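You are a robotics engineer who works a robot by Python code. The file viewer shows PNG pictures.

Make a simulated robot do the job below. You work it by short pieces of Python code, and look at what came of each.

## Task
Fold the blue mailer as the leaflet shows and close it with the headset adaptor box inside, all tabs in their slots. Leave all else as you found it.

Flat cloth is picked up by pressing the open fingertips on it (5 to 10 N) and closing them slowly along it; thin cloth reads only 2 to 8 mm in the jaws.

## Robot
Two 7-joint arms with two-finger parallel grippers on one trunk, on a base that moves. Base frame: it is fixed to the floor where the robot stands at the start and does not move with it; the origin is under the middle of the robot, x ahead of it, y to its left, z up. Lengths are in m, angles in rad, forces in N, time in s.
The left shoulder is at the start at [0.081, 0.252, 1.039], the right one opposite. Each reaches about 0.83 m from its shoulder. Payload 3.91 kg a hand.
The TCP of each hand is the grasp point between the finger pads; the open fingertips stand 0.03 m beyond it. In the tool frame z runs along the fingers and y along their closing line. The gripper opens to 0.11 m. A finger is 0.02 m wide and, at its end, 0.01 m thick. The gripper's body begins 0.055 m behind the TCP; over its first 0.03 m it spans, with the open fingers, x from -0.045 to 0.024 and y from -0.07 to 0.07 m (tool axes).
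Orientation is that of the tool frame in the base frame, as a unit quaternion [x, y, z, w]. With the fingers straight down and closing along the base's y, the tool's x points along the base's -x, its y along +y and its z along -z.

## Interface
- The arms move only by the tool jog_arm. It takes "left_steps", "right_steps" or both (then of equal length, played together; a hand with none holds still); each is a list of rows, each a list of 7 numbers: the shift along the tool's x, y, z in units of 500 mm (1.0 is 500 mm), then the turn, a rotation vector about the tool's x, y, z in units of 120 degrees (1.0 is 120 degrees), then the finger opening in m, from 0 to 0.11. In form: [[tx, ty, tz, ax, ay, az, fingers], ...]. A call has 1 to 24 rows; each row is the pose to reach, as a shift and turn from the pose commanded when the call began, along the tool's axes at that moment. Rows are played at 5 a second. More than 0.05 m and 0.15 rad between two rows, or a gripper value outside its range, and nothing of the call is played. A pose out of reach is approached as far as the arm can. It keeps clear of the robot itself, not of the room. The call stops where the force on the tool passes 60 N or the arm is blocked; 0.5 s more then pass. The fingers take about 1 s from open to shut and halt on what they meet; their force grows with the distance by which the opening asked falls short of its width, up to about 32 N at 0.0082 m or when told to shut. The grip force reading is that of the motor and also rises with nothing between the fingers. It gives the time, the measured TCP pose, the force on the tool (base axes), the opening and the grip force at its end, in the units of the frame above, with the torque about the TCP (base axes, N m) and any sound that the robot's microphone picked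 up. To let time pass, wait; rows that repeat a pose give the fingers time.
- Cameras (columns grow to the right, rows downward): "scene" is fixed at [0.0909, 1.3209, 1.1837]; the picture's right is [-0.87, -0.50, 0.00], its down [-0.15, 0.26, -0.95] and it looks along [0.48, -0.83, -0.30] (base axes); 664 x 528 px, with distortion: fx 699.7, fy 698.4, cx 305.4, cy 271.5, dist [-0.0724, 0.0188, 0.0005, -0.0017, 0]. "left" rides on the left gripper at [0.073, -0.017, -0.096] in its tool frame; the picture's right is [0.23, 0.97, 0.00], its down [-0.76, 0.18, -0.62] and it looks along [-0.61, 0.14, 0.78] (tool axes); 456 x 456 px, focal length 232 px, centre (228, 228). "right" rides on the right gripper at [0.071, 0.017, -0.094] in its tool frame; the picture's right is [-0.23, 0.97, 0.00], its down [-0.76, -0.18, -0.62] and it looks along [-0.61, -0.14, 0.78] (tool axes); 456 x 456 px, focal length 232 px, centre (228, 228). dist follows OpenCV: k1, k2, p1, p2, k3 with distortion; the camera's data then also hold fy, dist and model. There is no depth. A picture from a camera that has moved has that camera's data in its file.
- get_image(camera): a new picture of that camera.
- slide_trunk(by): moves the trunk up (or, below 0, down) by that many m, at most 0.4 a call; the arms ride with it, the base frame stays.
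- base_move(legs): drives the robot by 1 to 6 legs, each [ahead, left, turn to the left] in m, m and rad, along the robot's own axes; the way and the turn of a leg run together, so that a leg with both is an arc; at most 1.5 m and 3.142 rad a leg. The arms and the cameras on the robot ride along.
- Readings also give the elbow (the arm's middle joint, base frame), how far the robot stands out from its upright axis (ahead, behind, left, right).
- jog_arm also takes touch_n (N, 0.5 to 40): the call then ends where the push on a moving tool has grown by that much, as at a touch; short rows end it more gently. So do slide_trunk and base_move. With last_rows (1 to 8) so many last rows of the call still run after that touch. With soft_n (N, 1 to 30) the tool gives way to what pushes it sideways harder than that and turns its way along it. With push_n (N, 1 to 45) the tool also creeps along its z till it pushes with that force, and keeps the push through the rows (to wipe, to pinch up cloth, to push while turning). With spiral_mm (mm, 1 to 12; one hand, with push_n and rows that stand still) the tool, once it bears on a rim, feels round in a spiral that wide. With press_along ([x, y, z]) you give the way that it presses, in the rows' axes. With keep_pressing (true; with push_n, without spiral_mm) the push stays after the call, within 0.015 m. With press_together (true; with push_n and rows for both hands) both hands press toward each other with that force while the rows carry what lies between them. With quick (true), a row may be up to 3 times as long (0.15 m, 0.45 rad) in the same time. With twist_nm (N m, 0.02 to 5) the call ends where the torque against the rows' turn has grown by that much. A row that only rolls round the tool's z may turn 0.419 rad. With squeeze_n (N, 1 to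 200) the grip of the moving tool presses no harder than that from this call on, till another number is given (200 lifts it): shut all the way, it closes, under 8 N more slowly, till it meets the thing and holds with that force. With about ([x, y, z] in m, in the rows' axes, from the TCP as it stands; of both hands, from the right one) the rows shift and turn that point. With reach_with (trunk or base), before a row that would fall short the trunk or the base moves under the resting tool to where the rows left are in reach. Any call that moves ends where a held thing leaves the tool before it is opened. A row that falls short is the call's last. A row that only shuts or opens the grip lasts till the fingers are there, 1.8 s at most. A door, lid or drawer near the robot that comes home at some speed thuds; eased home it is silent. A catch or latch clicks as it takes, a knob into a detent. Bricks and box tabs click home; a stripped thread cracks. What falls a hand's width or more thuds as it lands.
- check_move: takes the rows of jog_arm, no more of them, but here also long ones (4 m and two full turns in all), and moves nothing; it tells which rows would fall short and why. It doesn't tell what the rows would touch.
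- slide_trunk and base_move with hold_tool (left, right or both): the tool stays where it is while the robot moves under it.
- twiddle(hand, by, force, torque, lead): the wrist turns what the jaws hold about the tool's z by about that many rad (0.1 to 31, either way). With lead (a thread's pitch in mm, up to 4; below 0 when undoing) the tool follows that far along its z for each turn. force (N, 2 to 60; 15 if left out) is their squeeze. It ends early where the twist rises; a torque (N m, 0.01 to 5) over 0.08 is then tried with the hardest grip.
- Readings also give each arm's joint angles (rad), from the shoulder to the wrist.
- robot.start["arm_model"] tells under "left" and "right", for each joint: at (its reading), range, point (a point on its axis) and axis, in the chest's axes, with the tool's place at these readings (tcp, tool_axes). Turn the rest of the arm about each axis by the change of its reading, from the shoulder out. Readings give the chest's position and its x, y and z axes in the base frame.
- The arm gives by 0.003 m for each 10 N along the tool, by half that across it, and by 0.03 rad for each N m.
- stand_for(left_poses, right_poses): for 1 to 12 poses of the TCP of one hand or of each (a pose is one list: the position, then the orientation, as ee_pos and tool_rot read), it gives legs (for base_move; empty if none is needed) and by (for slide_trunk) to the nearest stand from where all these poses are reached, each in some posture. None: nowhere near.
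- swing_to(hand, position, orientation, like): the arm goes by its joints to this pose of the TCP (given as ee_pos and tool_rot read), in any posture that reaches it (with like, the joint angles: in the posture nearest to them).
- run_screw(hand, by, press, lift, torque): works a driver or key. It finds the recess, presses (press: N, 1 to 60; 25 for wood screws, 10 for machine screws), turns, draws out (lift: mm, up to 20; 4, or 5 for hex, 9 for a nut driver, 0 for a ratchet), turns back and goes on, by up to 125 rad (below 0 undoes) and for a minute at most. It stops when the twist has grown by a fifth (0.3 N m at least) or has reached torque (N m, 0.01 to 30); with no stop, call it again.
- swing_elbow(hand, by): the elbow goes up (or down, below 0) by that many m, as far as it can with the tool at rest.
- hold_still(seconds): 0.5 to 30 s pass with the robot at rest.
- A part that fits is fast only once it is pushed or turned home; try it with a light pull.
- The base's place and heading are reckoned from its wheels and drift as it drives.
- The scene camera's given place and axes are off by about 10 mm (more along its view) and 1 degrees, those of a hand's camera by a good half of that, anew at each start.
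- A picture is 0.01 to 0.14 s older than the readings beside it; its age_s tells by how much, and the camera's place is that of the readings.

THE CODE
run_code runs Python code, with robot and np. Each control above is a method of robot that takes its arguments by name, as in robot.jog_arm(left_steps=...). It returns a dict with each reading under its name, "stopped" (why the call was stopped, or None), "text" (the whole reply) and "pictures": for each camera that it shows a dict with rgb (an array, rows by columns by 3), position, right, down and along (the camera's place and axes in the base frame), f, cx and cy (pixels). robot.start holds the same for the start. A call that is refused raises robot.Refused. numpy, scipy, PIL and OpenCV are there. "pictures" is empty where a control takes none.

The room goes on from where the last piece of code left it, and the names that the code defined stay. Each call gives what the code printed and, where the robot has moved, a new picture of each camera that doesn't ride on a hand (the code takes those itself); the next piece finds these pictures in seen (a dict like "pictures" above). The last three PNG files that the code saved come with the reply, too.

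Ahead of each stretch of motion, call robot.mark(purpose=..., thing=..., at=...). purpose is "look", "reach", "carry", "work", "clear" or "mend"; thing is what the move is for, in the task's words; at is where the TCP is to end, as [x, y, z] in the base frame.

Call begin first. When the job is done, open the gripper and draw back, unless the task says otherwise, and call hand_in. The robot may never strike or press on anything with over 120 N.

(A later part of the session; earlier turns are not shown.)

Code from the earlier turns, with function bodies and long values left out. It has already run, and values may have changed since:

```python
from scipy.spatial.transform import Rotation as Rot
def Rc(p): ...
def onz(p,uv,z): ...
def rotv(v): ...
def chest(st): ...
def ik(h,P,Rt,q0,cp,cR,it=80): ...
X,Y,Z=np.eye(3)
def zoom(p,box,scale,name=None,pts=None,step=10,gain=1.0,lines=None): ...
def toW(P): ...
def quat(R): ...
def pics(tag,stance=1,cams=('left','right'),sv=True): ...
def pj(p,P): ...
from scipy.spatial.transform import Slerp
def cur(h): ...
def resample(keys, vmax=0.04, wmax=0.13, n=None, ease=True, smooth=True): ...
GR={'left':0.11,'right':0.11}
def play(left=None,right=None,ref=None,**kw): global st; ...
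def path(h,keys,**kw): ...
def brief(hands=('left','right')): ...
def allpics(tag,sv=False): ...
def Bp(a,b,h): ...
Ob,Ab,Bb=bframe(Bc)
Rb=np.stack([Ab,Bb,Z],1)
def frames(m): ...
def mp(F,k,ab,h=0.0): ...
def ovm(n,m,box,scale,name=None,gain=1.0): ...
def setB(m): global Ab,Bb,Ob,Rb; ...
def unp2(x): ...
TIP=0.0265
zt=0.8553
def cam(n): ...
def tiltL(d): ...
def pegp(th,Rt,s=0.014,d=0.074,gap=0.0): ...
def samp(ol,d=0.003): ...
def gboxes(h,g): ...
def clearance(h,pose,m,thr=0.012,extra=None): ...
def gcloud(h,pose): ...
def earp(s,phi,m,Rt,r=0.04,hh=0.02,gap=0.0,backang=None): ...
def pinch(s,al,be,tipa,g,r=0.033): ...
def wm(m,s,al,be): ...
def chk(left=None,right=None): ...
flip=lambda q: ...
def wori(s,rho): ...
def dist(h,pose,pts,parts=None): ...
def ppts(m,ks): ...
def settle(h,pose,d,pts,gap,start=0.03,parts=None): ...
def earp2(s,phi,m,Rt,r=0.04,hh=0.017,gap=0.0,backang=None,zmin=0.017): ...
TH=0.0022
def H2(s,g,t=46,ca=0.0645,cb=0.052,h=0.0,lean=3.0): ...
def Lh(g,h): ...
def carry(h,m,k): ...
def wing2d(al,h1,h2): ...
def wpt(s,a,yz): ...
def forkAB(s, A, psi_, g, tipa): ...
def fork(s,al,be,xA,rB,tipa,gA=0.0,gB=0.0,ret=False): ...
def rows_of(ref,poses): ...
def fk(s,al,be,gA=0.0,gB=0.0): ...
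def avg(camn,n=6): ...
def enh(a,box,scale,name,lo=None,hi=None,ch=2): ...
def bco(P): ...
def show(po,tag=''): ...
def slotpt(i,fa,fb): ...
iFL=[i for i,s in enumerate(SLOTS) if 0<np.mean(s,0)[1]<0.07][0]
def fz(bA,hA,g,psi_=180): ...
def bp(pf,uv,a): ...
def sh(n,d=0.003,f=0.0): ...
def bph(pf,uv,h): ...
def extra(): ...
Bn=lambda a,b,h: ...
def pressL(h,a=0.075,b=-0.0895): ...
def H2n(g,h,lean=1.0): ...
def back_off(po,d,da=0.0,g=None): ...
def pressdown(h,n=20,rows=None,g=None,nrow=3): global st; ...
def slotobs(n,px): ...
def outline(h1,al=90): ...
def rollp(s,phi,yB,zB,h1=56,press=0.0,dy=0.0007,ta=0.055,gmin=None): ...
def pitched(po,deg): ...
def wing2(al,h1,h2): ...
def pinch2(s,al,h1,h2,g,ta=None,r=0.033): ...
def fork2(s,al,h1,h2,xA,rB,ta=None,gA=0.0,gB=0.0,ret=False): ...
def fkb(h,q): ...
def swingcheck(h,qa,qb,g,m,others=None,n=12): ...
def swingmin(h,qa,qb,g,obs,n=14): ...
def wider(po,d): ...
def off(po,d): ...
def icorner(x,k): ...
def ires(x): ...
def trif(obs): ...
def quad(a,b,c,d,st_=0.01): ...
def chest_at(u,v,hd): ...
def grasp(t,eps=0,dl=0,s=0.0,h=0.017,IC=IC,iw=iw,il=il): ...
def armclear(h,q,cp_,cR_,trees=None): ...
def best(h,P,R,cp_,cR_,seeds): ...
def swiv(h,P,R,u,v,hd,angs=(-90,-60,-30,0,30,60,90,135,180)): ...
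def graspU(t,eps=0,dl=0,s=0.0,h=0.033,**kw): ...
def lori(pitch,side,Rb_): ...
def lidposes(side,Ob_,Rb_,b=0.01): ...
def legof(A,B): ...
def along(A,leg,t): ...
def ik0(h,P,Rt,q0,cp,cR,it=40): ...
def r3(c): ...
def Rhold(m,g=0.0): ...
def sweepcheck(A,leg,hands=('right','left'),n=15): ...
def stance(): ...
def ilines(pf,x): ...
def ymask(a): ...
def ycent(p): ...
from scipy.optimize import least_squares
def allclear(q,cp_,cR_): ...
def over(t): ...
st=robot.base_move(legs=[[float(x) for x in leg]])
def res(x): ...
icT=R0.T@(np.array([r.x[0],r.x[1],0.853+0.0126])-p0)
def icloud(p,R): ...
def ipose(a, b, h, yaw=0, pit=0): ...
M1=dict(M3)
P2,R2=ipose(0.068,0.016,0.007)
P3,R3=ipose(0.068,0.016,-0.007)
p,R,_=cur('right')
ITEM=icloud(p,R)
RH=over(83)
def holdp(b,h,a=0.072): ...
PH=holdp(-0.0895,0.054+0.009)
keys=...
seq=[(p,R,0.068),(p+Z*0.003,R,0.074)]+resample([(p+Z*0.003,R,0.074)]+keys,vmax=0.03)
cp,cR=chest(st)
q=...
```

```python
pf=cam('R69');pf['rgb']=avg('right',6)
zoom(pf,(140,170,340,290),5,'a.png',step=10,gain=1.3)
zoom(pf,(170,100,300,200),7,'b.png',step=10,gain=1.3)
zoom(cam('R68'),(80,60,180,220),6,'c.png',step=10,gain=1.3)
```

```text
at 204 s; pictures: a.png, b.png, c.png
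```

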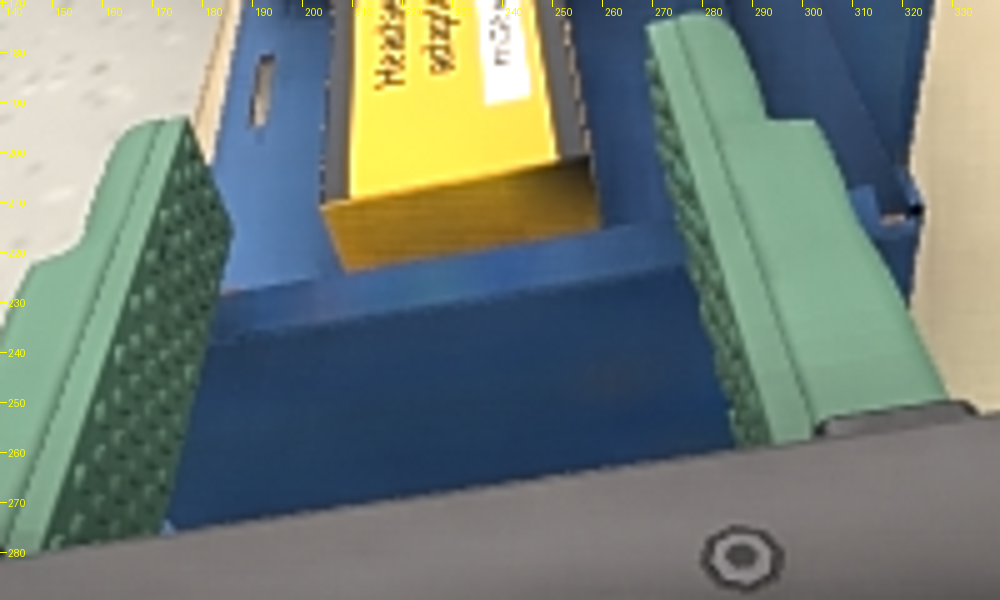

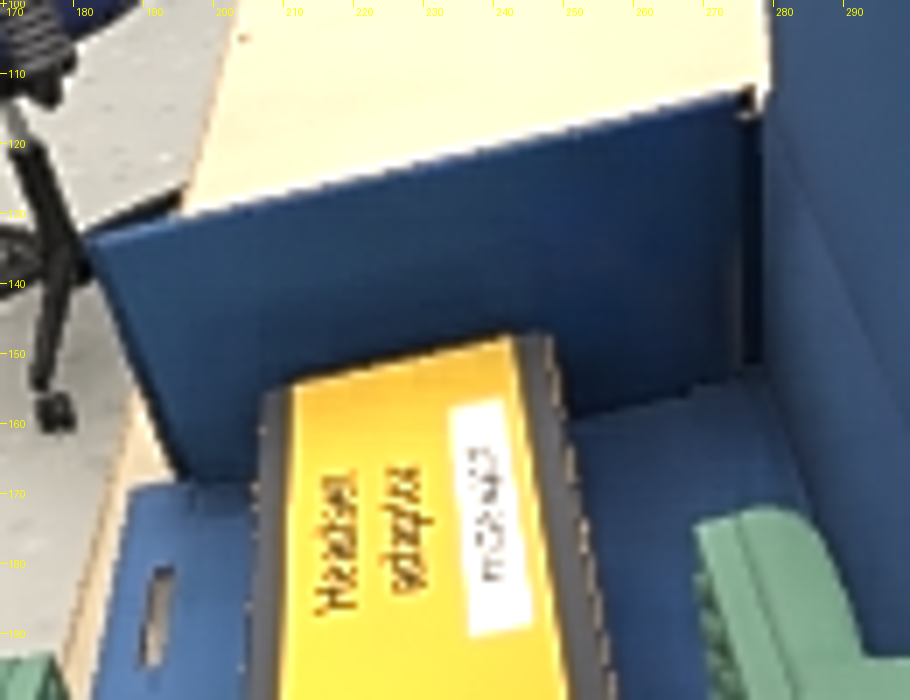

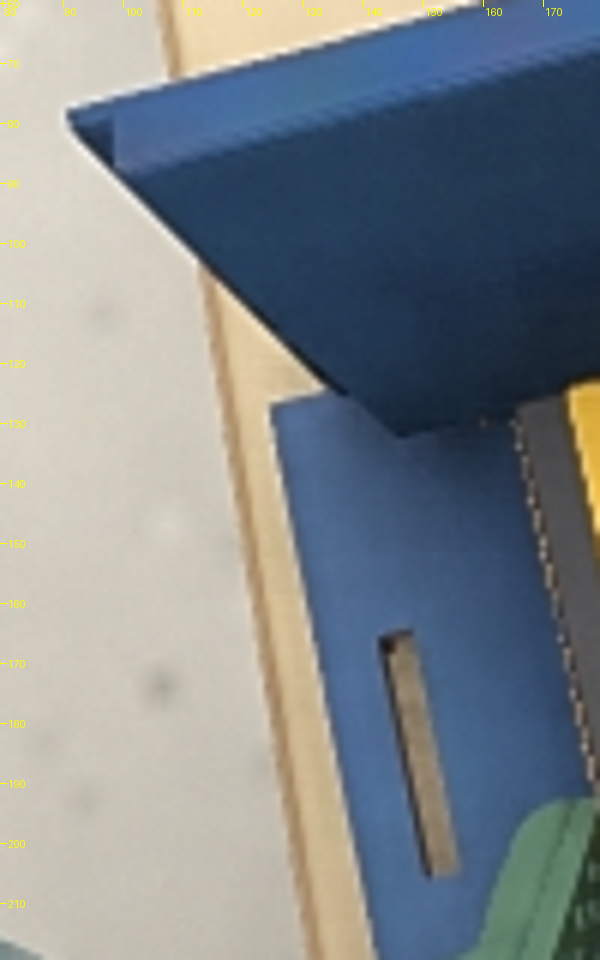

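```python
obsR=[('R66','base',(0,-0.094),(134.7,31.0),0),
('R67','base',(0,0.094),(159.6,152.0),0),('R67','base',slotpt(iFL,0,1),(172.5,179.8),0),('R67','wallL',(0.0092,0.1465),(146.7,128.0),-TH),('R67','wallL',(0.136,0.1465),(291.6,91.0),-TH),
('R68','base',(0,0.094),(124.3,127.0),0),('R68','base',slotpt(iFL,0,1),(142.1,165.2),0),('R68','base',slotpt(iFL,1,1),(147.9,164.0),0),('R68','base',slotpt(iFL,0,0),(150.3,205.8),0),('R68','base',slotpt(iFL,1,0),(156.0,205.0),0),('R68','wallL',(0.0092,0.1465),(90.0,77.8),-TH),
('R69','base',(0,0.094),(188.0,169.5),0),('R69','base',slotpt(iFL,0,1),(190.8,180.8),0),('R69','base',slotpt(iFL,1,1),(194.3,180.2),0),('R69','base',slotpt(iFL,0,0),(189.2,195.0),0),('R69','base',slotpt(iFL,1,0),(192.7,194.3),0),('R69','wallL',(0.136,0.1465),(277.0,111.6),-TH),('R69','wallR',(0.136,-0.1465),(322.3,214.0),-TH)]
def camd(n,x):
    p=dict(cam(n));R=Rc(p);p['position']=p['position']+R@x[:3];R=R@rotv(x[3:6]);p.update(right=R[:,0],down=R[:,1],along=R[:,2]);p['f']=p['f']*(1+x[6]);return p
p69,R69_,g69=cur('right')
def f(x):
    m=dict(M1);m.update(u=x[7],v=x[8],yaw=x[9],z=0.8553+x[10]);F=frames(m);r=[]
    for n,k,ab,uv,h in obsR: r+=list(pj(camd(n,x),mp(F,k,ab,h))[0]-uv)
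    c=camd('R69',x)
    for (sx,sy),uv in{(1,-1):(177.3,193.2),(-1,-1):(186,215.5),(1,1):(268.8,174.7)}.items():
        r+=list(pj(c,p69+R69_@np.array([sx*x[12],sy*g69/2,x[11]]))[0]-uv)
    return np.r_[r,x[:3]/0.004*0.5,x[3:6]/0.01*0.5,x[6]/0.01*0.5,x[10]/0.001*0.5,(x[11]-0.0265)/0.002*0.5,(x[12]-0.01)/0.001*0.5]
x0=np.r_[np.zeros(7),M1['u'],M1['v'],M1['yaw'],0,0.0265,0.01]
so=least_squares(f,x0,x_scale=0.01);xr=so.x;print(xr.round(4));print(so.fun.round(1))
m=dict(M1);m.update(u=xr[7],v=xr[8],yaw=xr[9]);setB(m)
print('tip lower edge',bco(p69+R69_@np.array([-xr[12],0,xr[11]])))
c=camd('R69',xr)
for h in (0.053,0.054):
    print(h,[bco(onz(c,uv,zt+h)).round(4) for uv in [(186,227.5),(260,214.7),(186,237.3),(270,223.3)]])
```

```text
[-0.0006  0.0003  0.0018  0.0029 -0.0057  0.0005 -0.0029  0.0093  0.112   0.0353 -0.0021  0.0266  0.0094]
[-0.2  0.3 -0.   0.8  0.6  0.5  0.8  0.7 -0.1 -0.1 -0.6 -0.4 -0.1  0.1  0.1 -0.2 -0.4 -0.5  0.  -1.1 -0.1  0.2 -0.3 -0.6  0.1 -0.1 -0.  -0.2 -0.7 -0.1 -0.6
 -0.1  0.4 -0.3  0.6  0.4  0.1 -0.   0.7  0.2 -0.6  0.3 -0.1  0.   0.2  0.1 -0.3  0.  -0.1 -1.1  0.  -0.3]
tip lower edge [ 0.0733 -0.0877  0.0639]
0.053 [array([ 0.0387, -0.0884,  0.053 ]), array([ 0.0943, -0.0882,  0.053 ]), array([ 0.0399, -0.0985,  0.053 ]), array([ 0.1   , -0.0983,  0.053 ])]
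0.054 [array([ 0.0392, -0.0894,  0.054 ]), array([ 0.0943, -0.0893,  0.054 ]), array([ 0.0404, -0.0994,  0.054 ]), array([ 0.1   , -0.0992,  0.054 ])]
at 204 s; pictures: none, as the robot has not moved
```

```python
M1=m;setB(M1)
Pd=holdp(-0.0897,0.0565,a=0.073)
robot.mark(purpose='work',thing='blue mailer (steady it by its right wall)',at=[float(x) for x in holdp(-0.0897,0.053,a=0.073)])
play(right=[((p69+Pd)/2,RH,0.06),(Pd,RH,0.06)]);brief()
pressdown('right',16);brief();extra()
p,R,g=cur('right');print('tip lower edge',bco(p+R@np.array([-0.0094,0,0.0266])))
allpics('70');pf=cam('R70');pf['rgb']=avg('right',4)
zoom(pf,(140,150,340,290),5,'a.png',step=10,gain=1.3)
```

```text
t 205.1 stopped None {}
  left W [-0.1095  0.2538  0.9467] z [ 0.9975  0.0708 -0.0049] F(W) [0.8409 0.3047 0.2   ] T [0.01, 0.02, 0.0] open 0.0301 grip 0.0 q [ 0.8   0.79 -1.58  2.4  -1.13 -1.69 -2.48]
  right W [ 0.0867 -0.0009  0.9244] z [-0.0434  0.9917 -0.121 ] F(W) [-0.4687  1.1621 -0.4   ] T [0.02, 0.01, 0.0] open 0.0603 grip 0.1 q [ 1.31  0.54 -1.23  1.14 -0.5   1.06 -1.75]
t 205.9 stopped None {'left_mean force': [0.02, -0.04, 0.23], 'right_mean force': [0.25, -1.14, 6.26]}
  left W [-0.1088  0.2532  0.9478] z [ 0.9974  0.072  -0.0042] F(W) [-0.7069 -0.0183  0.9   ] T [0.0, -0.01, 0.01] open 0.0301 grip 0.0 q [ 0.8   0.79 -1.58  2.4  -1.13 -1.69 -2.48]
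  right W [ 0.0883 -0.001   0.9191] z [-0.0449  0.994  -0.0996] F(W) [ 0.2555 -3.8555 15.5   ] T [0.38, 0.13, 0.03] open 0.0603 grip 0.1 q [ 1.29  0.51 -1.21  1.09 -0.49  1.09 -1.78]
[]
tip lower edge [ 0.0748 -0.0902  0.0518]
at 206 s; pictures: scene, a.png
```

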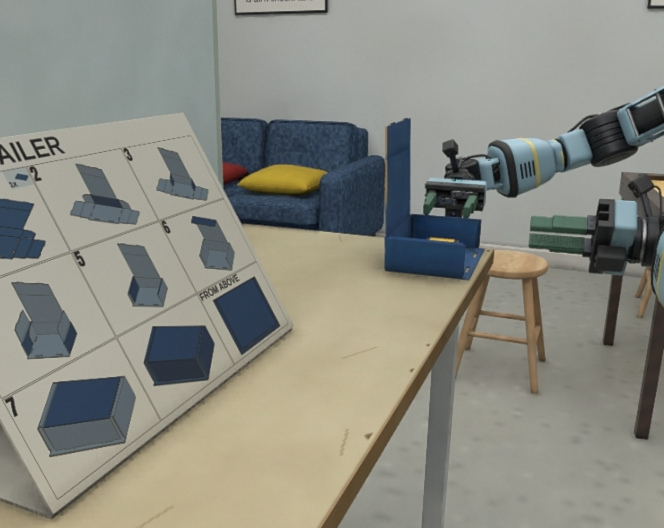

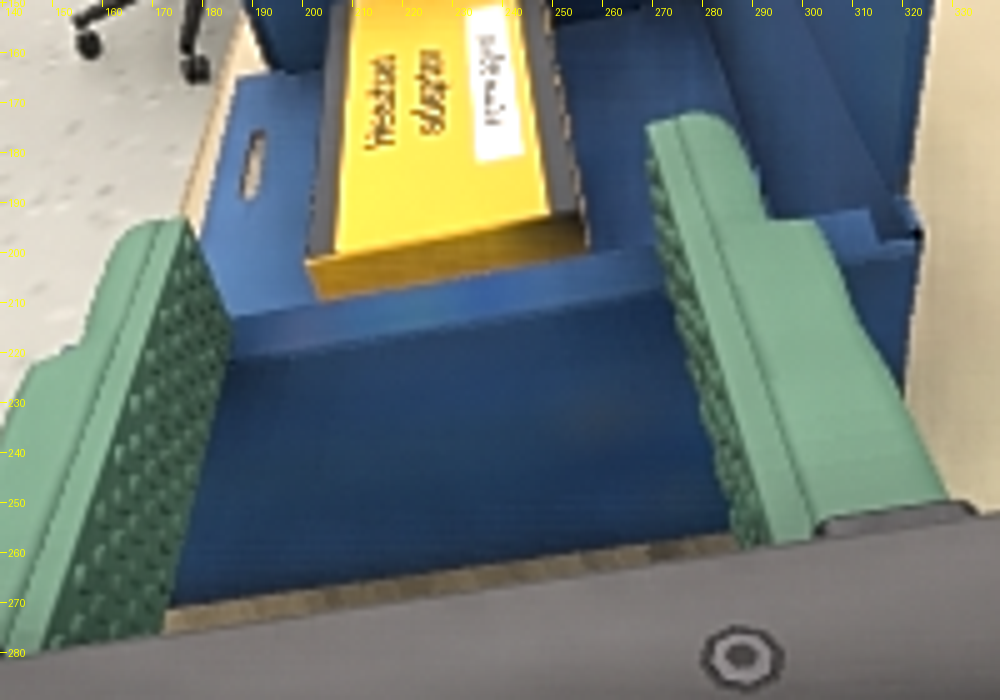

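```python
M1['back']=87;M1['front']=0;F=frames(M1);FH=bco(mp(F,'front',(0.3095,0),-TH/2));print('flap hinge',FH,'top',bco(mp(F,'front',(0.3593,0),-TH/2)))
def tippose(a,b,h,pit):
    R=lori(pit,1,Rb);return Bp(a,b,h)-R[:,2]*TIP,R
pL,RL,_=cur('left');cp,cR=chest(st);qL=np.array(st['left_joint angles'])
PA,RA=tippose(FH[0]+0.002,0.005,0.243,0)
r0=Rot.from_matrix(RL);print(np.degrees((Rot.from_matrix(RA)*r0.inv()).magnitude()))
mid=Slerp([0,1],Rot.from_matrix([RL,RA]))
keys=[(Bp(-0.04,0.14,0.19),mid(0.4).as_matrix(),0.035),(Bp(0.06,0.08,0.27),mid(0.78).as_matrix(),0.04),(PA,RA,0.04)]
seqL=path('left',keys,vmax=0.045,wmax=0.13)
RCL=gcloud('right',cur('right'))
q=qL.copy()
for P,R_,g in seqL:
    q,e,el=ik('left',P,R_,q,cp,cR,it=25);print(bco(P).round(3),q.round(2),'%.3f'%e,toW(el).round(2),clearance('left',(P,R_,g),M1,0.04,{'R':RCL})[:80],round(armclear('left',q,cp,cR)[0]['leaf'],2))
print(len(seqL),chk(left=seqL)[:600])
```

```text
flap hinge [ 0.1441 -0.      0.1732] top [ 0.1467 -0.      0.2229]
150.6465150167036
[-0.11   0.146  0.098] [ 0.63  0.75 -1.38  2.42 -1.14 -1.61 -2.54] 0.000 [-0.33  0.54  0.94]  0.43
[-0.103  0.146  0.11 ] [ 0.53  0.66 -1.22  2.44 -1.12 -1.61 -2.6 ] 0.000 [-0.35  0.52  0.92]  0.43
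[-0.096  0.146  0.122] [ 0.48  0.55 -1.09  2.45 -1.09 -1.63 -2.65] 0.000 [-0.36  0.49  0.9 ]  0.43
[-0.088  0.146  0.133] [ 0.45  0.44 -0.99  2.46 -1.08 -1.65 -2.71] 0.000 [-0.36  0.45  0.88]  0.43
[-0.08   0.145  0.144] [ 0.45  0.32 -0.91  2.45 -1.07 -1.69 -2.76] 0.000 [-0.36  0.41  0.87]  0.43
[-0.071  0.144  0.155] [ 0.46  0.19 -0.84  2.43 -1.06 -1.73 -2.8 ] 0.000 [-0.35  0.38  0.87]  0.43
[-0.062  0.143  0.166] [ 0.49  0.08 -0.77  2.41 -1.07 -1.78 -2.83] 0.000 [-0.34  0.34  0.87]  0.43
[-0.053  0.142  0.176] [ 0.54 -0.03 -0.71  2.37 -1.09 -1.83 -2.85] 0.000 [-0.33  0.3   0.87]  0.43
[-0.043  0.14   0.187] [ 0.6  -0.13 -0.65  2.32 -1.1  -1.88 -2.86] 0.000 [-0.31  0.27  0.88]  0.43
[-0.033  0.138  0.198] [ 0.66 -0.21 -0.59  2.27 -1.12 -1.94 -2.85] 0.000 [-0.29  0.25  0.89]  0.43
[-0.023  0.135  0.21 ] [ 0.74 -0.3  -0.52  2.2  -1.14 -1.99 -2.84] 0.000 [-0.27  0.22  0.91]  0.43
[-0.012  0.129  0.222] [ 0.81 -0.38 -0.43  2.13 -1.19 -1.99 -2.82] 0.011 [-0.26  0.2   0.93]  0.42
[-0.     0.123  0.235] [ 0.9  -0.38 -0.36  2.04 -1.21 -1.99 -2.78] 0.049 [-0.23  0.2   0.95]  0.4
[0.011 0.115 0.247] [ 1.   -0.38 -0.28  1.95 -1.23 -1.99 -2.73] 0.085 [-0.21  0.2   0.97]  0.38
[0.024 0.106 0.257] [ 1.1  -0.38 -0.2   1.86 -1.24 -1.99 -2.67] 0.119 [-0.18  0.2   0.99]  0.36
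[0.037 0.096 0.265] [ 1.2  -0.38 -0.11  1.76 -1.25 -1.99 -2.59] 0.151 [-0.16  0.2   1.01]  0.34
[0.051 0.087 0.269] [ 1.29 -0.38 -0.01  1.67 -1.25 -1.99 -2.49] 0.177 [-0.15  0.21  1.03]  0.32
[0.065 0.076 0.27 ] [ 1.37 -0.38  0.09  1.58 -1.22 -1.99 -2.38] 0.198 [-0.13  0.21  1.05]  0.3
[0.081 0.064 0.27 ] [ 1.45 -0.38  0.19  1.48 -1.18 -1.99 -2.24] 0.214 [-0.12  0.21  1.08] tip+/front:38.5 0.28
[0.098 0.049 0.27 ] [ 1.53 -0.38  0.28  1.36 -1.1  -1.99 -2.07] 0.218 [-0.11  0.21  1.1 ] tip+/front:24.6 0.26
[0.117 0.032 0.27 ] [ 1.61 -0.38  0.36  1.2  -0.96 -1.99 -1.84] 0.201 [-0.11  0.21  1.12] tip+/front:17.6 0.25
[0.136 0.014 0.27 ] [ 1.7  -0.38  0.38  0.95 -0.7  -1.99 -1.55] 0.144 [-0.1   0.21  1.15] tip+/front:21.1 tip-/front:34.1 0.27
[0.146 0.005 0.27 ] [ 1.76 -0.38  0.29  0.78 -0.44 -1.99 -1.36] 0.085 [-0.1   0.21  1.17] tip+/front:26.8 tip-/front:27.7 0.31
23 left hand would fall short: row 11, 12, 13, 14, 15, 16, 17, 18, 19, 20, 21, 22, 23 (row 11: the arm would meet the robot's body; short by 0.009 m and 0.07 rad; another posture of the arm reaches the last pose; with reach_with the robot looks for a place from which the rows are in reach)
at 206 s; pictures: scene
```

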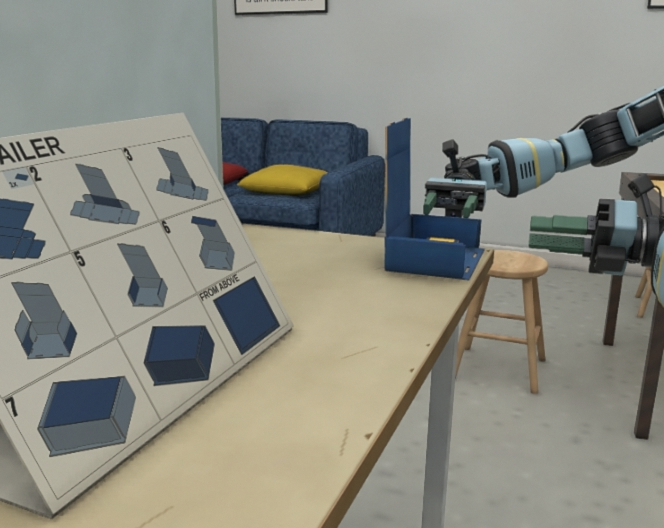

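```python
print(Rb.T@RL)
for tgt in [(0.146,0.005,0.245,0),(0.125,0.04,0.255,12),(0.10,0.04,0.26,25)]:
    PA,RA=tippose(*tgt)
    qA,e,el=ik('left',PA,RA,[2.07,0.1,-1.59,0.96,1.68,-1.64,-0.69],cp,cR,it=60);print(tgt,qA.round(2),e,toW(el))
    swingcheck('left',qL,qA,0.03,M1,{'R':RCL},n=14)
```

```text
[[ 0.0309  0.0203  0.9993]
 [-0.7677 -0.6397  0.0367]
 [ 0.6401 -0.7683 -0.0042]]
(0.146, 0.005, 0.245, 0) [ 2.14  0.03 -1.57  0.76  1.71 -1.73 -0.78] 2.834170202570185e-16 [-0.0854  0.3085  1.2643]
0.0 W [-0.109  0.253  0.946] z [ 1.    0.07 -0.  ] wrist [-0.3   0.24  0.95] 
0.08 W [-0.069  0.246  0.91 ] z [ 0.99  0.11 -0.11] wrist [-0.26  0.22  0.93] 
0.15 W [-0.028  0.244  0.883] z [ 0.96  0.17 -0.21] wrist [-0.21  0.21  0.92] tip+/table:5.7 tip+/base:21.9 tip+/wallL:22.6 tip-/table:27.4 fing+/table:28.7 tip+/flapL:
0.23 W [0.011 0.245 0.864] z [ 0.92  0.25 -0.31] wrist [-0.16  0.2   0.92] fing+/table:-6.1 tip+/table:-3.8 tip-/table:4.7 fing+/base:7.4 fing+/wallL:8.8 fing-/table
0.31 W [0.047 0.249 0.855] z [ 0.85  0.33 -0.4 ] wrist [-0.12  0.19  0.93] fing+/table:-6.5 body/table:-5.1 tip-/table:-4.3 body/base:-2.6 fing+/wallL:-2.2 body/wall
0.38 W [0.08  0.252 0.854] z [ 0.77  0.4  -0.49] wrist [-0.07  0.18  0.95] body/flapL:-25.9 body/wallL:-25.9 body/spineL:-12.0 body/base:-10.2 body/table:-8.4 fing+/
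0.46 W [0.108 0.253 0.863] z [ 0.67  0.46 -0.57] wrist [-0.02  0.17  0.97] body/flapL:-25.9 body/spineL:-25.9 body/wallL:-25.8 mod/wallL:-12.3 mod/flapL:-9.5 fing+/t
0.54 W [0.13  0.251 0.879] z [ 0.56  0.5  -0.66] wrist [0.02 0.16 1.  ] mod/flapL:-13.1 mod/spineL:-13.0 mod/wallL:-12.8 body/spineL:-11.2 body/flapL:-10.9 body/w
0.62 W [0.147 0.244 0.904] z [ 0.45  0.51 -0.74] wrist [0.06 0.15 1.04] body/lid:-15.2 fing+/lid:-2.5 wrist/lid:-0.5 fing+/wallL:1.3 fing+/back:1.9 fing+/earL:3.3
0.69 W [0.158 0.231 0.935] z [ 0.33  0.48 -0.81] wrist [0.1  0.14 1.09] body/lid:-25.5 wrist/front:-15.2 body/front:-7.6 wrist/lid:-5.5 fing+/lid:-1.8 brk/front:-
0.77 W [0.165 0.212 0.973] z [ 0.22  0.41 -0.89] wrist [0.12 0.13 1.14] body/front:-25.7 wrist/front:-16.1 body/lid:-14.9 mod/lid:-2.9 mod/front:-1.5 fing-/lid:5.
0.85 W [0.166 0.186 1.017] z [ 0.13  0.3  -0.94] wrist [0.14 0.13 1.2 ] body/front:-16.7 mod/front:-9.5 tip-/lid:-6.0 fing-/lid:-4.7 fing-/front:-3.9 tip-/front:9
0.92 W [0.163 0.156 1.069] z [ 0.06  0.16 -0.99] wrist [0.15 0.12 1.26] tip-/front:0.3 fing-/front:2.8 tip-/lid:11.4 fing+/front:19.7 tip+/front:21.2 tip+/lid:27.
1.0 W [0.155 0.122 1.127] z [-0. -0. -1.] wrist [0.15 0.12 1.32] tip+/front:25.2 tip-/front:26.1
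(0.125, 0.04, 0.255, 12) [ 2.19  0.31 -1.59  1.3   1.62 -1.59 -0.52] 3.588522266973873e-16 [-0.0943  0.4001  1.2783]
0.0 W [-0.109  0.253  0.946] z [ 1.    0.07 -0.  ] wrist [-0.3   0.24  0.95] 
0.08 W [-0.073  0.247  0.921] z [ 0.99  0.09 -0.1 ] wrist [-0.26  0.23  0.94] 
0.15 W [-0.037  0.243  0.903] z [ 0.97  0.12 -0.2 ] wrist [-0.22  0.22  0.94] tip+/table:25.8 tip+/wallL:28.2 tip+/spineL:35.8 tip+/flapL:36.1 tip+/base:37.9
0.23 W [-0.003  0.243  0.891] z [ 0.94  0.16 -0.3 ] wrist [-0.18  0.21  0.95] tip+/table:8.6 tip+/wallL:11.6 fing+/wallL:13.7 fing+/table:13.9 tip+/flapL:18.8 fing+/fla
0.31 W [0.029 0.244 0.885] z [ 0.9   0.2  -0.39] wrist [-0.14  0.2   0.96] fing+/wallL:1.6 tip+/table:3.9 fing+/flapL:8.7 tip+/wallL:9.7 fing+/table:10.5 fing+/spine
0.38 W [0.059 0.245 0.887] z [ 0.84  0.25 -0.48] wrist [-0.1   0.2   0.98] fing+/spineL:-3.6 fing+/wallL:-3.6 body/wallL:-2.1 body/spineL:-0.4 body/flapL:0.1 fing+/f
0.46 W [0.084 0.245 0.896] z [ 0.77  0.29 -0.56] wrist [-0.06  0.19  1.  ] body/spineL:-5.1 body/flapL:-4.8 body/wallL:-3.9 fing+/spineL:-2.7 fing+/wallL:-2.6 mod/wa
0.54 W [0.106 0.244 0.912] z [ 0.7   0.32 -0.64] wrist [-0.03  0.18  1.03] fing+/spineL:2.0 fing+/wallL:2.0 fing+/flapL:7.2 fing+/earL:7.3 mod/flapL:8.6 mod/spineL:8
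0.62 W [0.122 0.24  0.934] z [ 0.61  0.33 -0.72] wrist [0.01 0.18 1.07] tip+/wallL:11.5 tip+/spineL:12.1 tip+/back:14.6 body/lid:15.5 tip+/earL:15.8 fing+/lid:16.
0.69 W [0.133 0.231 0.963] z [ 0.53  0.31 -0.79] wrist [0.03 0.17 1.11] body/front:-2.8 body/lid:-2.7 fing+/lid:2.7 tip+/lid:7.4 fing+/front:22.3 wrist/front:26.4
0.77 W [0.14  0.219 0.998] z [ 0.44  0.28 -0.86] wrist [0.06 0.17 1.16] body/front:-11.5 fing+/lid:-7.9 fing+/front:-3.5 tip+/lid:1.7 body/lid:16.0 tip+/front:27.
0.85 W [0.141 0.202 1.038] z [ 0.35  0.21 -0.91] wrist [0.07 0.16 1.21] fing+/front:-8.0 tip+/front:-0.0 tip+/lid:3.4 fing+/lid:7.2 body/front:9.4 tip-/lid:14.7 t
0.92 W [0.137 0.181 1.084] z [ 0.28  0.12 -0.95] wrist [0.08 0.16 1.27] tip+/front:-3.3 fing+/front:3.2 tip-/front:19.5 fing-/front:27.5 tip+/lid:32.3 tip-/lid:32
1.0 W [0.127 0.156 1.136] z [ 0.21  0.01 -0.98] wrist [0.09 0.15 1.32] tip+/front:31.9
(0.1, 0.04, 0.26, 25) [ 2.21  0.41 -1.59  1.65  1.42 -1.52 -0.28] 3.6135686482969187e-16 [-0.1044  0.4347  1.2815]
0.0 W [-0.109  0.253  0.946] z [ 1.    0.07 -0.  ] wrist [-0.3   0.24  0.95] 
0.08 W [-0.076  0.245  0.931] z [ 0.99  0.07 -0.09] wrist [-0.26  0.23  0.95] 
0.15 W [-0.044  0.239  0.92 ] z [ 0.98  0.08 -0.17] wrist [-0.23  0.22  0.95] tip+/wallL:31.9 tip+/spineL:35.6 tip+/flapL:38.1
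0.23 W [-0.013  0.235  0.915] z [ 0.96  0.09 -0.26] wrist [-0.2   0.22  0.96] tip+/wallL:3.3 tip+/spineL:4.9 tip+/flapL:10.3 fing+/wallL:23.0 fing+/spineL:26.7 fing+/fl
0.31 W [0.016 0.231 0.915] z [ 0.93  0.11 -0.34] wrist [-0.16  0.21  0.98] fing+/wallL:-3.7 fing+/spineL:-1.2 tip+/spineL:-0.4 tip+/wallL:-0.4 fing+/flapL:1.8 tip+/f
0.38 W [0.043 0.228 0.92 ] z [ 0.9   0.14 -0.42] wrist [-0.13  0.2   1.  ] tip+/spineL:-3.0 tip+/wallL:-3.0 fing+/spineL:-1.9 fing+/wallL:-1.9 fing+/flapL:-1.5 tip+/
0.46 W [0.066 0.225 0.931] z [ 0.85  0.16 -0.5 ] wrist [-0.1   0.2   1.02] tip+/spineL:0.6 tip+/flapL:0.8 tip+/wallL:0.8 fing+/flapL:11.6 fing+/spineL:11.6 fing+/wal
0.54 W [0.085 0.221 0.947] z [ 0.8   0.17 -0.57] wrist [-0.07  0.19  1.05] tip+/spineL:17.6 tip+/wallL:17.6 tip+/flapL:17.8 tip+/earL:21.5 tip+/lid:26.6 fing+/flapL:
0.62 W [0.1   0.216 0.968] z [ 0.75  0.18 -0.64] wrist [-0.04  0.18  1.09] tip+/lid:11.5 fing+/lid:27.7 tip-/spineL:37.1 tip-/wallL:37.1 tip+/flapL:39.2 tip+/spineL:
0.69 W [0.11  0.209 0.994] z [ 0.69  0.17 -0.71] wrist [-0.02  0.18  1.13] tip+/lid:1.5 fing+/lid:16.0 fing+/front:24.9 tip+/front:28.2 tip-/lid:36.0 body/front:37.3
0.77 W [0.115 0.199 1.024] z [ 0.62  0.16 -0.77] wrist [-0.    0.17  1.17] tip+/lid:-1.5 tip+/front:3.3 fing+/front:10.3 fing+/lid:15.0 tip-/lid:29.6 body/front:32.6
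0.85 W [0.114 0.187 1.059] z [ 0.56  0.12 -0.82] wrist [0.01 0.16 1.22] tip+/front:0.1 fing+/front:11.1 tip+/lid:16.6 tip-/front:30.4 tip-/lid:30.5
0.92 W [0.108 0.172 1.097] z [ 0.49  0.08 -0.87] wrist [0.02 0.16 1.26] tip+/front:11.0 fing+/front:33.1
1.0 W [0.097 0.155 1.139] z [ 0.42  0.01 -0.91] wrist [0.02 0.15 1.31]
at 206 s; pictures: none, as the robot has not moved
```

```python
def lrot(pit,roll): return lori(pit,1,Rb)@rotv(Z*np.radians(roll))
rl=np.degrees(Rot.from_matrix(lori(90,1,Rb).T@RL).as_rotvec());print(rl)
PA,RA=tippose(FH[0]+0.002,0.005,0.245,0)
def mk(keys): return path('left',[(P,R,g) for P,R,g in keys],vmax=0.045,wmax=0.135)
cands={
'A':[(Bp(-0.075,0.12,0.16),lrot(88,rl[2]*0.5),0.035),(Bp(-0.02,0.08,0.22),lrot(75,rl[2]*0.1),0.04),(Bp(0.06,0.04,0.265),lrot(38,0),0.04),(PA,RA,0.04)],
'B':[(Bp(-0.075,0.12,0.15),lrot(90,rl[2]*0.5),0.035),(Bp(-0.03,0.08,0.20),lrot(88,0),0.04),(Bp(0.06,0.04,0.26),lrot(42,0),0.04),(PA,RA,0.04)],
'C':[(Bp(-0.075,0.12,0.16),lrot(80,rl[2]*0.55),0.035),(Bp(-0.02,0.08,0.22),lrot(60,rl[2]*0.15),0.04),(Bp(0.06,0.04,0.265),lrot(30,0),0.04),(PA,RA,0.04)]}
for k,keys in cands.items():
    s=mk(keys);print(k,len(s),chk(left=s)[:400])
    q=qL.copy()
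    for i,(P,R_,g) in enumerate(s):
        q,e,el=ik('left',P,R_,q,cp,cR,it=25)
        if i%4==3 or i==len(s)-1: print('  ',bco(P).round(3),q.round(2),'%.3f'%e,toW(el).round(2),clearance('left',(P,R_,g),M1,0.03,{'R':RCL})[:60])
```

```text
[  2.682    0.6392 140.1795]
A 30 left hand would fall short: row 10, 11, 12 (row 10: joint 4 at its end (1 is at the shoulder); short by 0.01 m and 0.122 rad; another posture of the arm reaches the last pose; with reach_with the robot looks for a place from which the rows are in reach)
   [-0.103  0.139  0.116] [ 0.43  0.7  -1.12  2.46 -1.13 -1.4  -2.28] 0.000 [-0.37  0.53  0.92] 
   [-0.087  0.128  0.143] [ 0.35  0.56 -0.92  2.49 -1.03 -1.27 -1.99] 0.006 [-0.39  0.49  0.9 ] 
   [-0.067  0.114  0.171] [ 0.35  0.36 -0.78  2.49 -0.89 -1.25 -1.78] 0.016 [-0.39  0.43  0.88] 
   [-0.041  0.094  0.201] [ 0.45  0.12 -0.69  2.49 -0.71 -1.39 -1.6 ] 0.008 [-0.36  0.35  0.86] 
   [-0.003  0.07   0.233] [ 0.73 -0.1  -0.58  2.39 -0.53 -1.75 -1.43] 0.000 [-0.27  0.28  0.9 ] 
   [0.058 0.041 0.265] [ 1.1  -0.38 -0.25  1.95 -0.51 -1.99 -1.49] 0.045 [-0.18  0.2   0.99] 
   [0.121 0.014 0.271] [ 1.53 -0.38 -0.02  1.23 -0.28 -1.99 -1.33] 0.096 [-0.12  0.2   1.1 ] tip+/front:23.1
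   [0.146 0.005 0.272] [ 1.82 -0.15 -0.56  0.75  0.64 -1.99 -0.94] 0.040 [-0.08  0.26  1.18] tip+/front:28.3 tip-/front:29.1
B 33 every row is in reach
   [-0.1    0.138  0.114] [ 0.44  0.7  -1.12  2.45 -1.14 -1.39 -2.26] 0.000 [-0.37  0.53  0.92] 
   [-0.085  0.127  0.137] [ 0.33  0.57 -0.92  2.47 -1.08 -1.24 -1.94] 0.000 [-0.4   0.49  0.9 ] 
   [-0.068  0.114  0.159] [ 0.3   0.41 -0.79  2.48 -1.   -1.14 -1.63] 0.000 [-0.41  0.45  0.88] 
   [-0.053  0.099  0.177] [ 0.31  0.25 -0.72  2.47 -0.92 -1.1  -1.31] 0.000 [-0.4   0.4   0.87] 
   [-0.031  0.081  0.199] [ 0.4   0.14 -0.7   2.43 -0.84 -1.15 -0.94] 0.000 [-0.37  0.36  0.86] 
   [0.019 0.057 0.24 ] [ 0.85 -0.12 -0.55  2.29 -0.44 -1.83 -1.23] 0.000 [-0.23  0.28  0.92] 
   [0.08  0.032 0.264] [ 1.21 -0.38 -0.19  1.78 -0.46 -1.99 -1.46] 0.060 [-0.16  0.2   1.01] 
   [0.139 0.008 0.271] [ 1.69 -0.25 -0.27  0.93  0.23 -1.99 -1.06] 0.077 [-0.09  0.24  1.15] tip+/front:25.8
   [0.146 0.005 0.272] [ 1.86 -0.09 -0.75  0.75  0.86 -1.99 -0.88] 0.020 [-0.08  0.28  1.19] tip+/front:28.3 tip-/front:29.1
C 28 left hand would fall short: row 5, 6, 7, 8, 9, 10, 11, 12, 13, 14, 17, 18, 19, 20, 21, 22, 23, 24 (row 5: joint 4 at its end (1 is at the shoulder); short by 0.005 m and 0.07 rad; another posture of the arm reaches the last pose; with reach_with the robot looks for a place from which the rows are in reach)
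   [-0.101  0.137  0.119] [ 0.46  0.67 -1.11  2.49 -1.06 -1.45 -2.35] 0.000 [-0.36  0.52  0.92] 
   [-0.083  0.125  0.149] [ 0.42  0.53 -0.92  2.49 -0.86 -1.41 -2.13] 0.030 [-0.37  0.48  0.9 ] 
   [-0.062  0.111  0.177] [ 0.45  0.25 -0.75  2.49 -0.69 -1.51 -2.01] 0.035 [-0.36  0.4   0.87] 
   [-0.037  0.091  0.205] [ 0.58 -0.04 -0.61  2.49 -0.57 -1.72 -1.84] 0.004 [-0.31  0.3   0.88] 
   [0.005 0.066 0.239] [ 0.85 -0.35 -0.4   2.26 -0.56 -1.99 -1.72] 0.007 [-0.24  0.21  0.94] 
   [0.074 0.034 0.267] [ 1.27 -0.38 -0.09  1.73 -0.55 -1.99 -1.55] 0.116 [-0.15  0.2   1.03] 
   [0.146 0.005 0.271] [ 1.76 -0.31 -0.13  0.75  0.1  -1.99 -1.14] 0.063 [-0.1   0.22  1.17] tip+/front:28.3 tip-/front:29.1
at 206 s; pictures: scene
```

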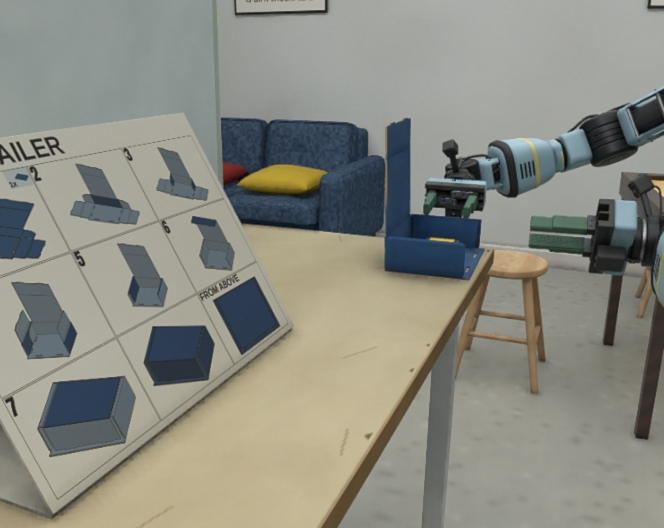

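```python
for tgt,lk in [((0.02,0.07,0.25,55),[2.0,0.5,-1.65,2.1,0.5,-1.5,0.2]),((0.04,0.06,0.26,45),[2.1,0.5,-1.65,2.0,0.8,-1.5,0.1]),((0.0,0.09,0.26,60),[2.1,0.6,-1.65,2.2,0.5,-1.5,0.3])]:
    Pm,Rm=tippose(*tgt)
    qm,e,el=ik0('left',Pm,Rm,lk,cp,cR,it=60);print(tgt,qm.round(2),e,toW(el))
    swingcheck('left',qL,qm,0.03,M1,{'R':RCL},n=9)
```

```text
(0.02, 0.07, 0.25, 55) [ 2.08  0.57 -1.59  2.34  0.77 -1.74  0.18] 3.551581946588735e-16 [-0.1149  0.4828  1.2399]
0.0 W [-0.109  0.253  0.946] z [ 1.    0.07 -0.  ] wrist [-0.3   0.24  0.95] 
0.12 W [-0.072  0.242  0.952] z [ 0.99  0.06 -0.08] wrist [-0.26  0.23  0.97] 
0.25 W [-0.04   0.231  0.965] z [ 0.99  0.04 -0.16] wrist [-0.23  0.22  1.  ] 
0.38 W [-0.014  0.219  0.982] z [ 0.97  0.02 -0.24] wrist [-0.2   0.21  1.03] 
0.5 W [0.005 0.208 1.005] z [ 0.95  0.01 -0.31] wrist [-0.18  0.21  1.06] 
0.62 W [0.016 0.199 1.031] z [ 0.92 -0.   -0.38] wrist [-0.16  0.2   1.1 ] 
0.75 W [0.02  0.191 1.059] z [ 0.89 -0.   -0.45] wrist [-0.15  0.19  1.14] 
0.88 W [0.017 0.185 1.09 ] z [ 0.86  0.01 -0.51] wrist [-0.15  0.18  1.19] 
1.0 W [0.005 0.182 1.12 ] z [ 0.82  0.03 -0.57] wrist [-0.15  0.18  1.23] 
(0.04, 0.06, 0.26, 45) [ 2.17  0.55 -1.58  2.16  1.03 -1.62  0.08] 1.2865668411801353e-16 [-0.1171  0.4764  1.2665]
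0.0 W [-0.109  0.253  0.946] z [ 1.    0.07 -0.  ] wrist [-0.3   0.24  0.95] 
0.12 W [-0.065  0.241  0.945] z [ 0.99  0.06 -0.1 ] wrist [-0.25  0.23  0.96] 
0.25 W [-0.027  0.23   0.953] z [ 0.98  0.04 -0.2 ] wrist [-0.21  0.22  0.99] tip+/wallL:30.2 tip+/spineL:32.6 tip+/flapL:33.8
0.38 W [0.005 0.219 0.969] z [ 0.96  0.03 -0.29] wrist [-0.18  0.21  1.02] 
0.5 W [0.029 0.209 0.992] z [ 0.92  0.02 -0.38] wrist [-0.15  0.2   1.06] 
0.62 W [0.045 0.199 1.021] z [ 0.88  0.02 -0.47] wrist [-0.12  0.19  1.11] 
0.75 W [0.05  0.19  1.056] z [ 0.83  0.02 -0.56] wrist [-0.11  0.19  1.16] 
0.88 W [0.045 0.181 1.094] z [ 0.77  0.02 -0.63] wrist [-0.1   0.18  1.21] 
1.0 W [0.028 0.173 1.134] z [ 0.71  0.02 -0.71] wrist [-0.11  0.17  1.27] 
(0.0, 0.09, 0.26, 60) [ 2.16  0.62 -1.67  2.46  0.72 -1.78  0.27] 1.929468002478692e-16 [-0.1258  0.497   1.2573]
0.0 W [-0.109  0.253  0.946] z [ 1.    0.07 -0.  ] wrist [-0.3   0.24  0.95] 
0.12 W [-0.074  0.243  0.957] z [ 1.    0.05 -0.07] wrist [-0.26  0.23  0.97] 
0.25 W [-0.045  0.231  0.974] z [ 0.99  0.03 -0.14] wrist [-0.23  0.23  1.  ] 
0.38 W [-0.023  0.22   0.995] z [ 0.98 -0.   -0.21] wrist [-0.21  0.22  1.04] 
0.5 W [-0.008  0.21   1.019] z [ 0.96 -0.02 -0.27] wrist [-0.19  0.21  1.07] 
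0.62 W [0.    0.203 1.046] z [ 0.94 -0.03 -0.34] wrist [-0.18  0.21  1.11] 
0.75 W [0.001 0.199 1.073] z [ 0.92 -0.03 -0.4 ] wrist [-0.17  0.2   1.15] 
0.88 W [-0.005  0.198  1.101] z [ 0.89 -0.01 -0.45] wrist [-0.17  0.2   1.19] 
1.0 W [-0.017  0.201  1.129] z [ 0.87  0.03 -0.5 ] wrist [-0.18  0.2   1.22]
at 206 s; pictures: none, as the robot has not moved
```

```python
Pm,Rm=tippose(0.022,0.065,0.25,53)
qm,e,el=ik0('left',Pm,Rm,[2.08,0.57,-1.59,2.3,0.8,-1.72,0.16],cp,cR,it=60);print(qm.round(2),e)
PA,RA=tippose(FH[0]+0.001,0.004,0.243,0)
robot.mark(purpose='reach',thing='front flap of the blue mailer',at=[float(x) for x in tippose(FH[0],0.0,0.186,0)[0]])
st=robot.swing_to(hand='left',position=[float(x) for x in Pm],orientation=[float(x) for x in quat(Rm)],like=[float(x) for x in qm]);brief();extra()
if not st['stopped']:
    pics('71',sv=False)
    s=path('left',[(*tippose(0.09,0.03,0.256,25),0.035),(PA,RA,0.035)],vmax=0.04,wmax=0.135)
    t=chk(left=s);print(len(s),t[:300])
    for P,R_,g in s: print(bco(P).round(3),clearance('left',(P,R_,g),M1,0.025))
    if t.startswith('every'):
        play(left=s);brief();allpics('72')
        ovm('L72',M1,(0,0,456,456),2,'a.png',gain=1.2);ovm('L71',M1,(0,0,456,456),2,'b.png',gain=1.2)
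```

```text
[ 2.09  0.56 -1.58  2.3   0.82 -1.73  0.17] 1.1776451664924636e-16
t 210.6 stopped None {}
  left W [0.0078 0.1768 1.1211] z [ 0.7988  0.025  -0.6011] F(W) [-0.3394  0.5429 -0.1   ] T [-0.01, -0.04, -0.02] open 0.0301 grip 0.1 q [ 2.09  0.56 -1.58  2.3   0.82 -1.72  0.17]
  right W [ 0.0883 -0.0018  0.92  ] z [-0.0439  0.9947 -0.0925] F(W) [-0.3819 -3.2778 15.7   ] T [0.4, 0.15, -0.03] open 0.0603 grip 0.0 q [ 1.29  0.51 -1.21  1.08 -0.48  1.1  -1.79]
[]
9 every row is in reach
[0.01  0.06  0.269] 
[0.029 0.052 0.274] 
[0.047 0.043 0.278] 
[0.066 0.036 0.28 ] 
[0.084 0.028 0.28 ] 
[0.101 0.021 0.279] 
[0.119 0.014 0.276] 
[0.137 0.007 0.272] tip+/front:24.3
[0.145 0.004 0.27 ] tip+/front:24.5
t 212.8 stopped None {}
  left W [0.1541 0.1221 1.123 ] z [ 0.  0. -1.] F(W) [-0.7416 -0.3163 -0.1   ] T [0.01, 0.01, -0.03] open 0.035 grip 0.1 q [ 2.07  0.03 -1.42  0.77  1.57 -1.78 -0.77]
  right W [ 0.0882 -0.0021  0.9199] z [-0.0439  0.9947 -0.0925] F(W) [ 1.0086 -3.4399 16.2   ] T [0.34, 0.13, 0.03] open 0.0603 grip 0.0 q [ 1.29  0.51 -1.21  1.08 -0.48  1.1  -1.79]
at 213 s; pictures: scene, a.png, b.png
```

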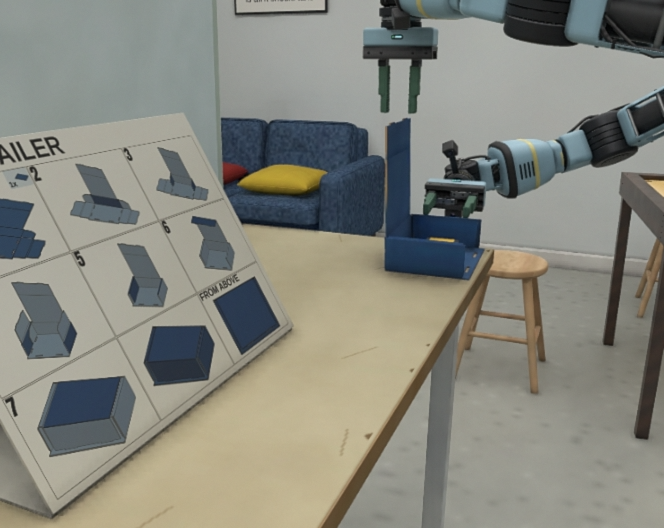

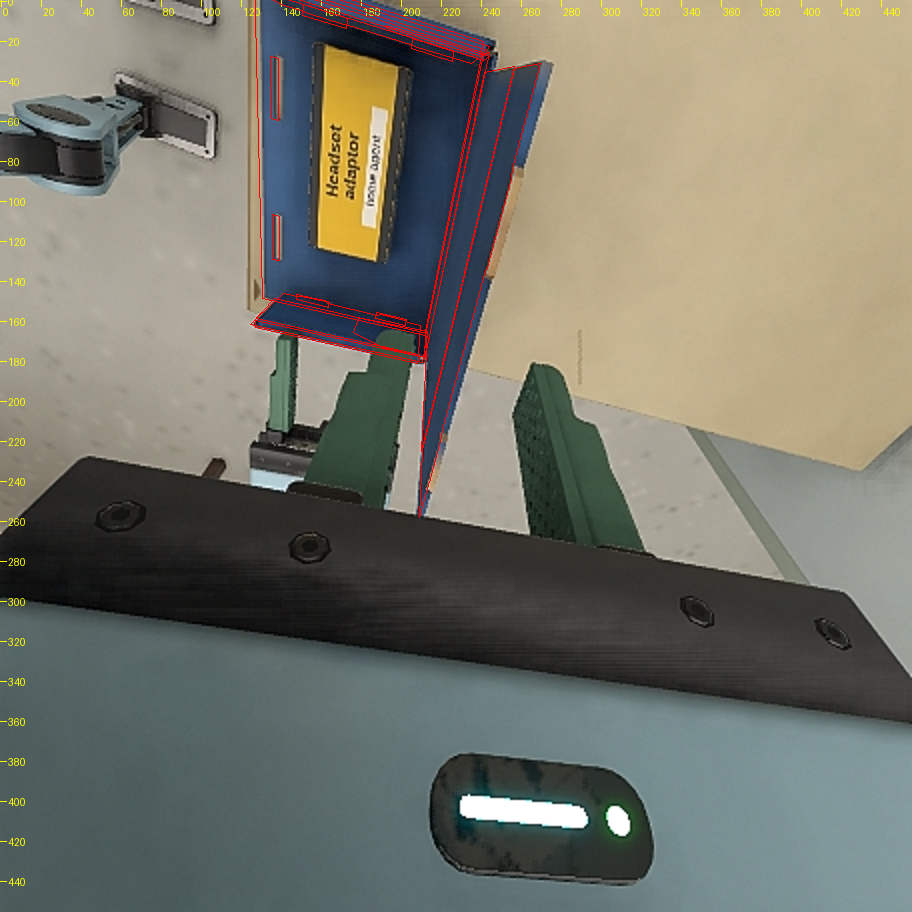

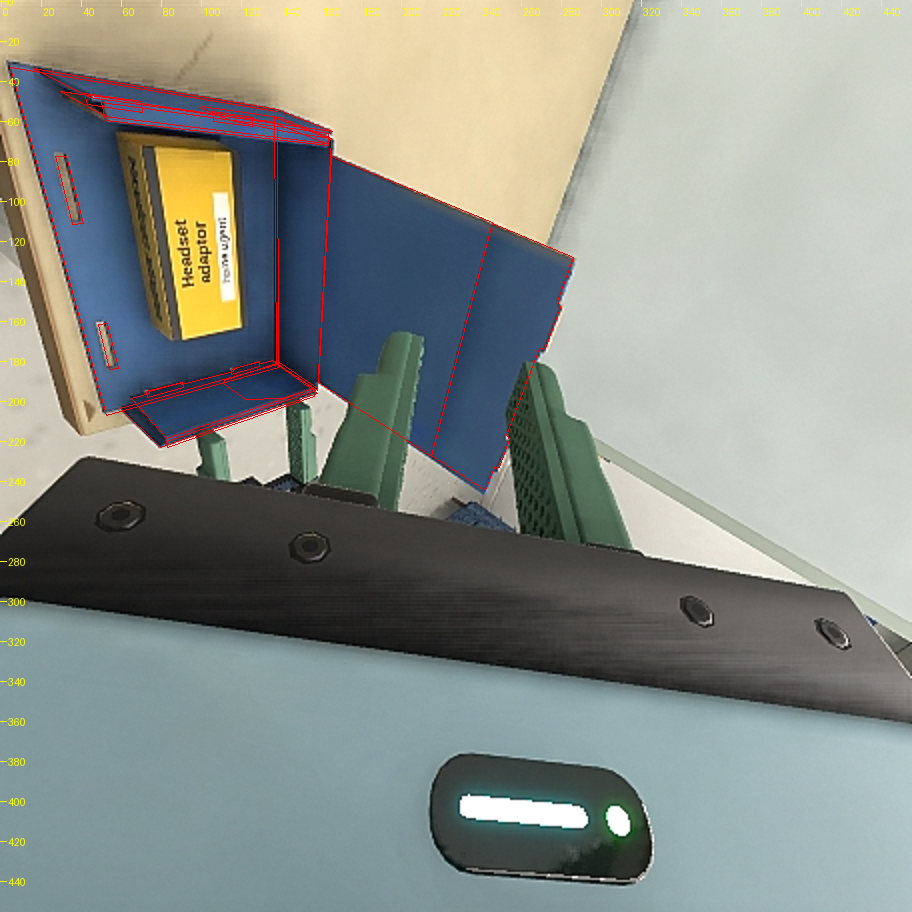

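```python
zoom(cam('L71'),(210,100,300,260),6,'a.png',step=10,gain=1.2)
zoom(cam('L71'),(0,20,100,220),5,'b.png',step=10,gain=1.2)
zoom(cam('L72'),(110,15,290,265),4,'c.png',step=10,gain=1.3)
```

```text
at 213 s; pictures: a.png, b.png, c.png
```

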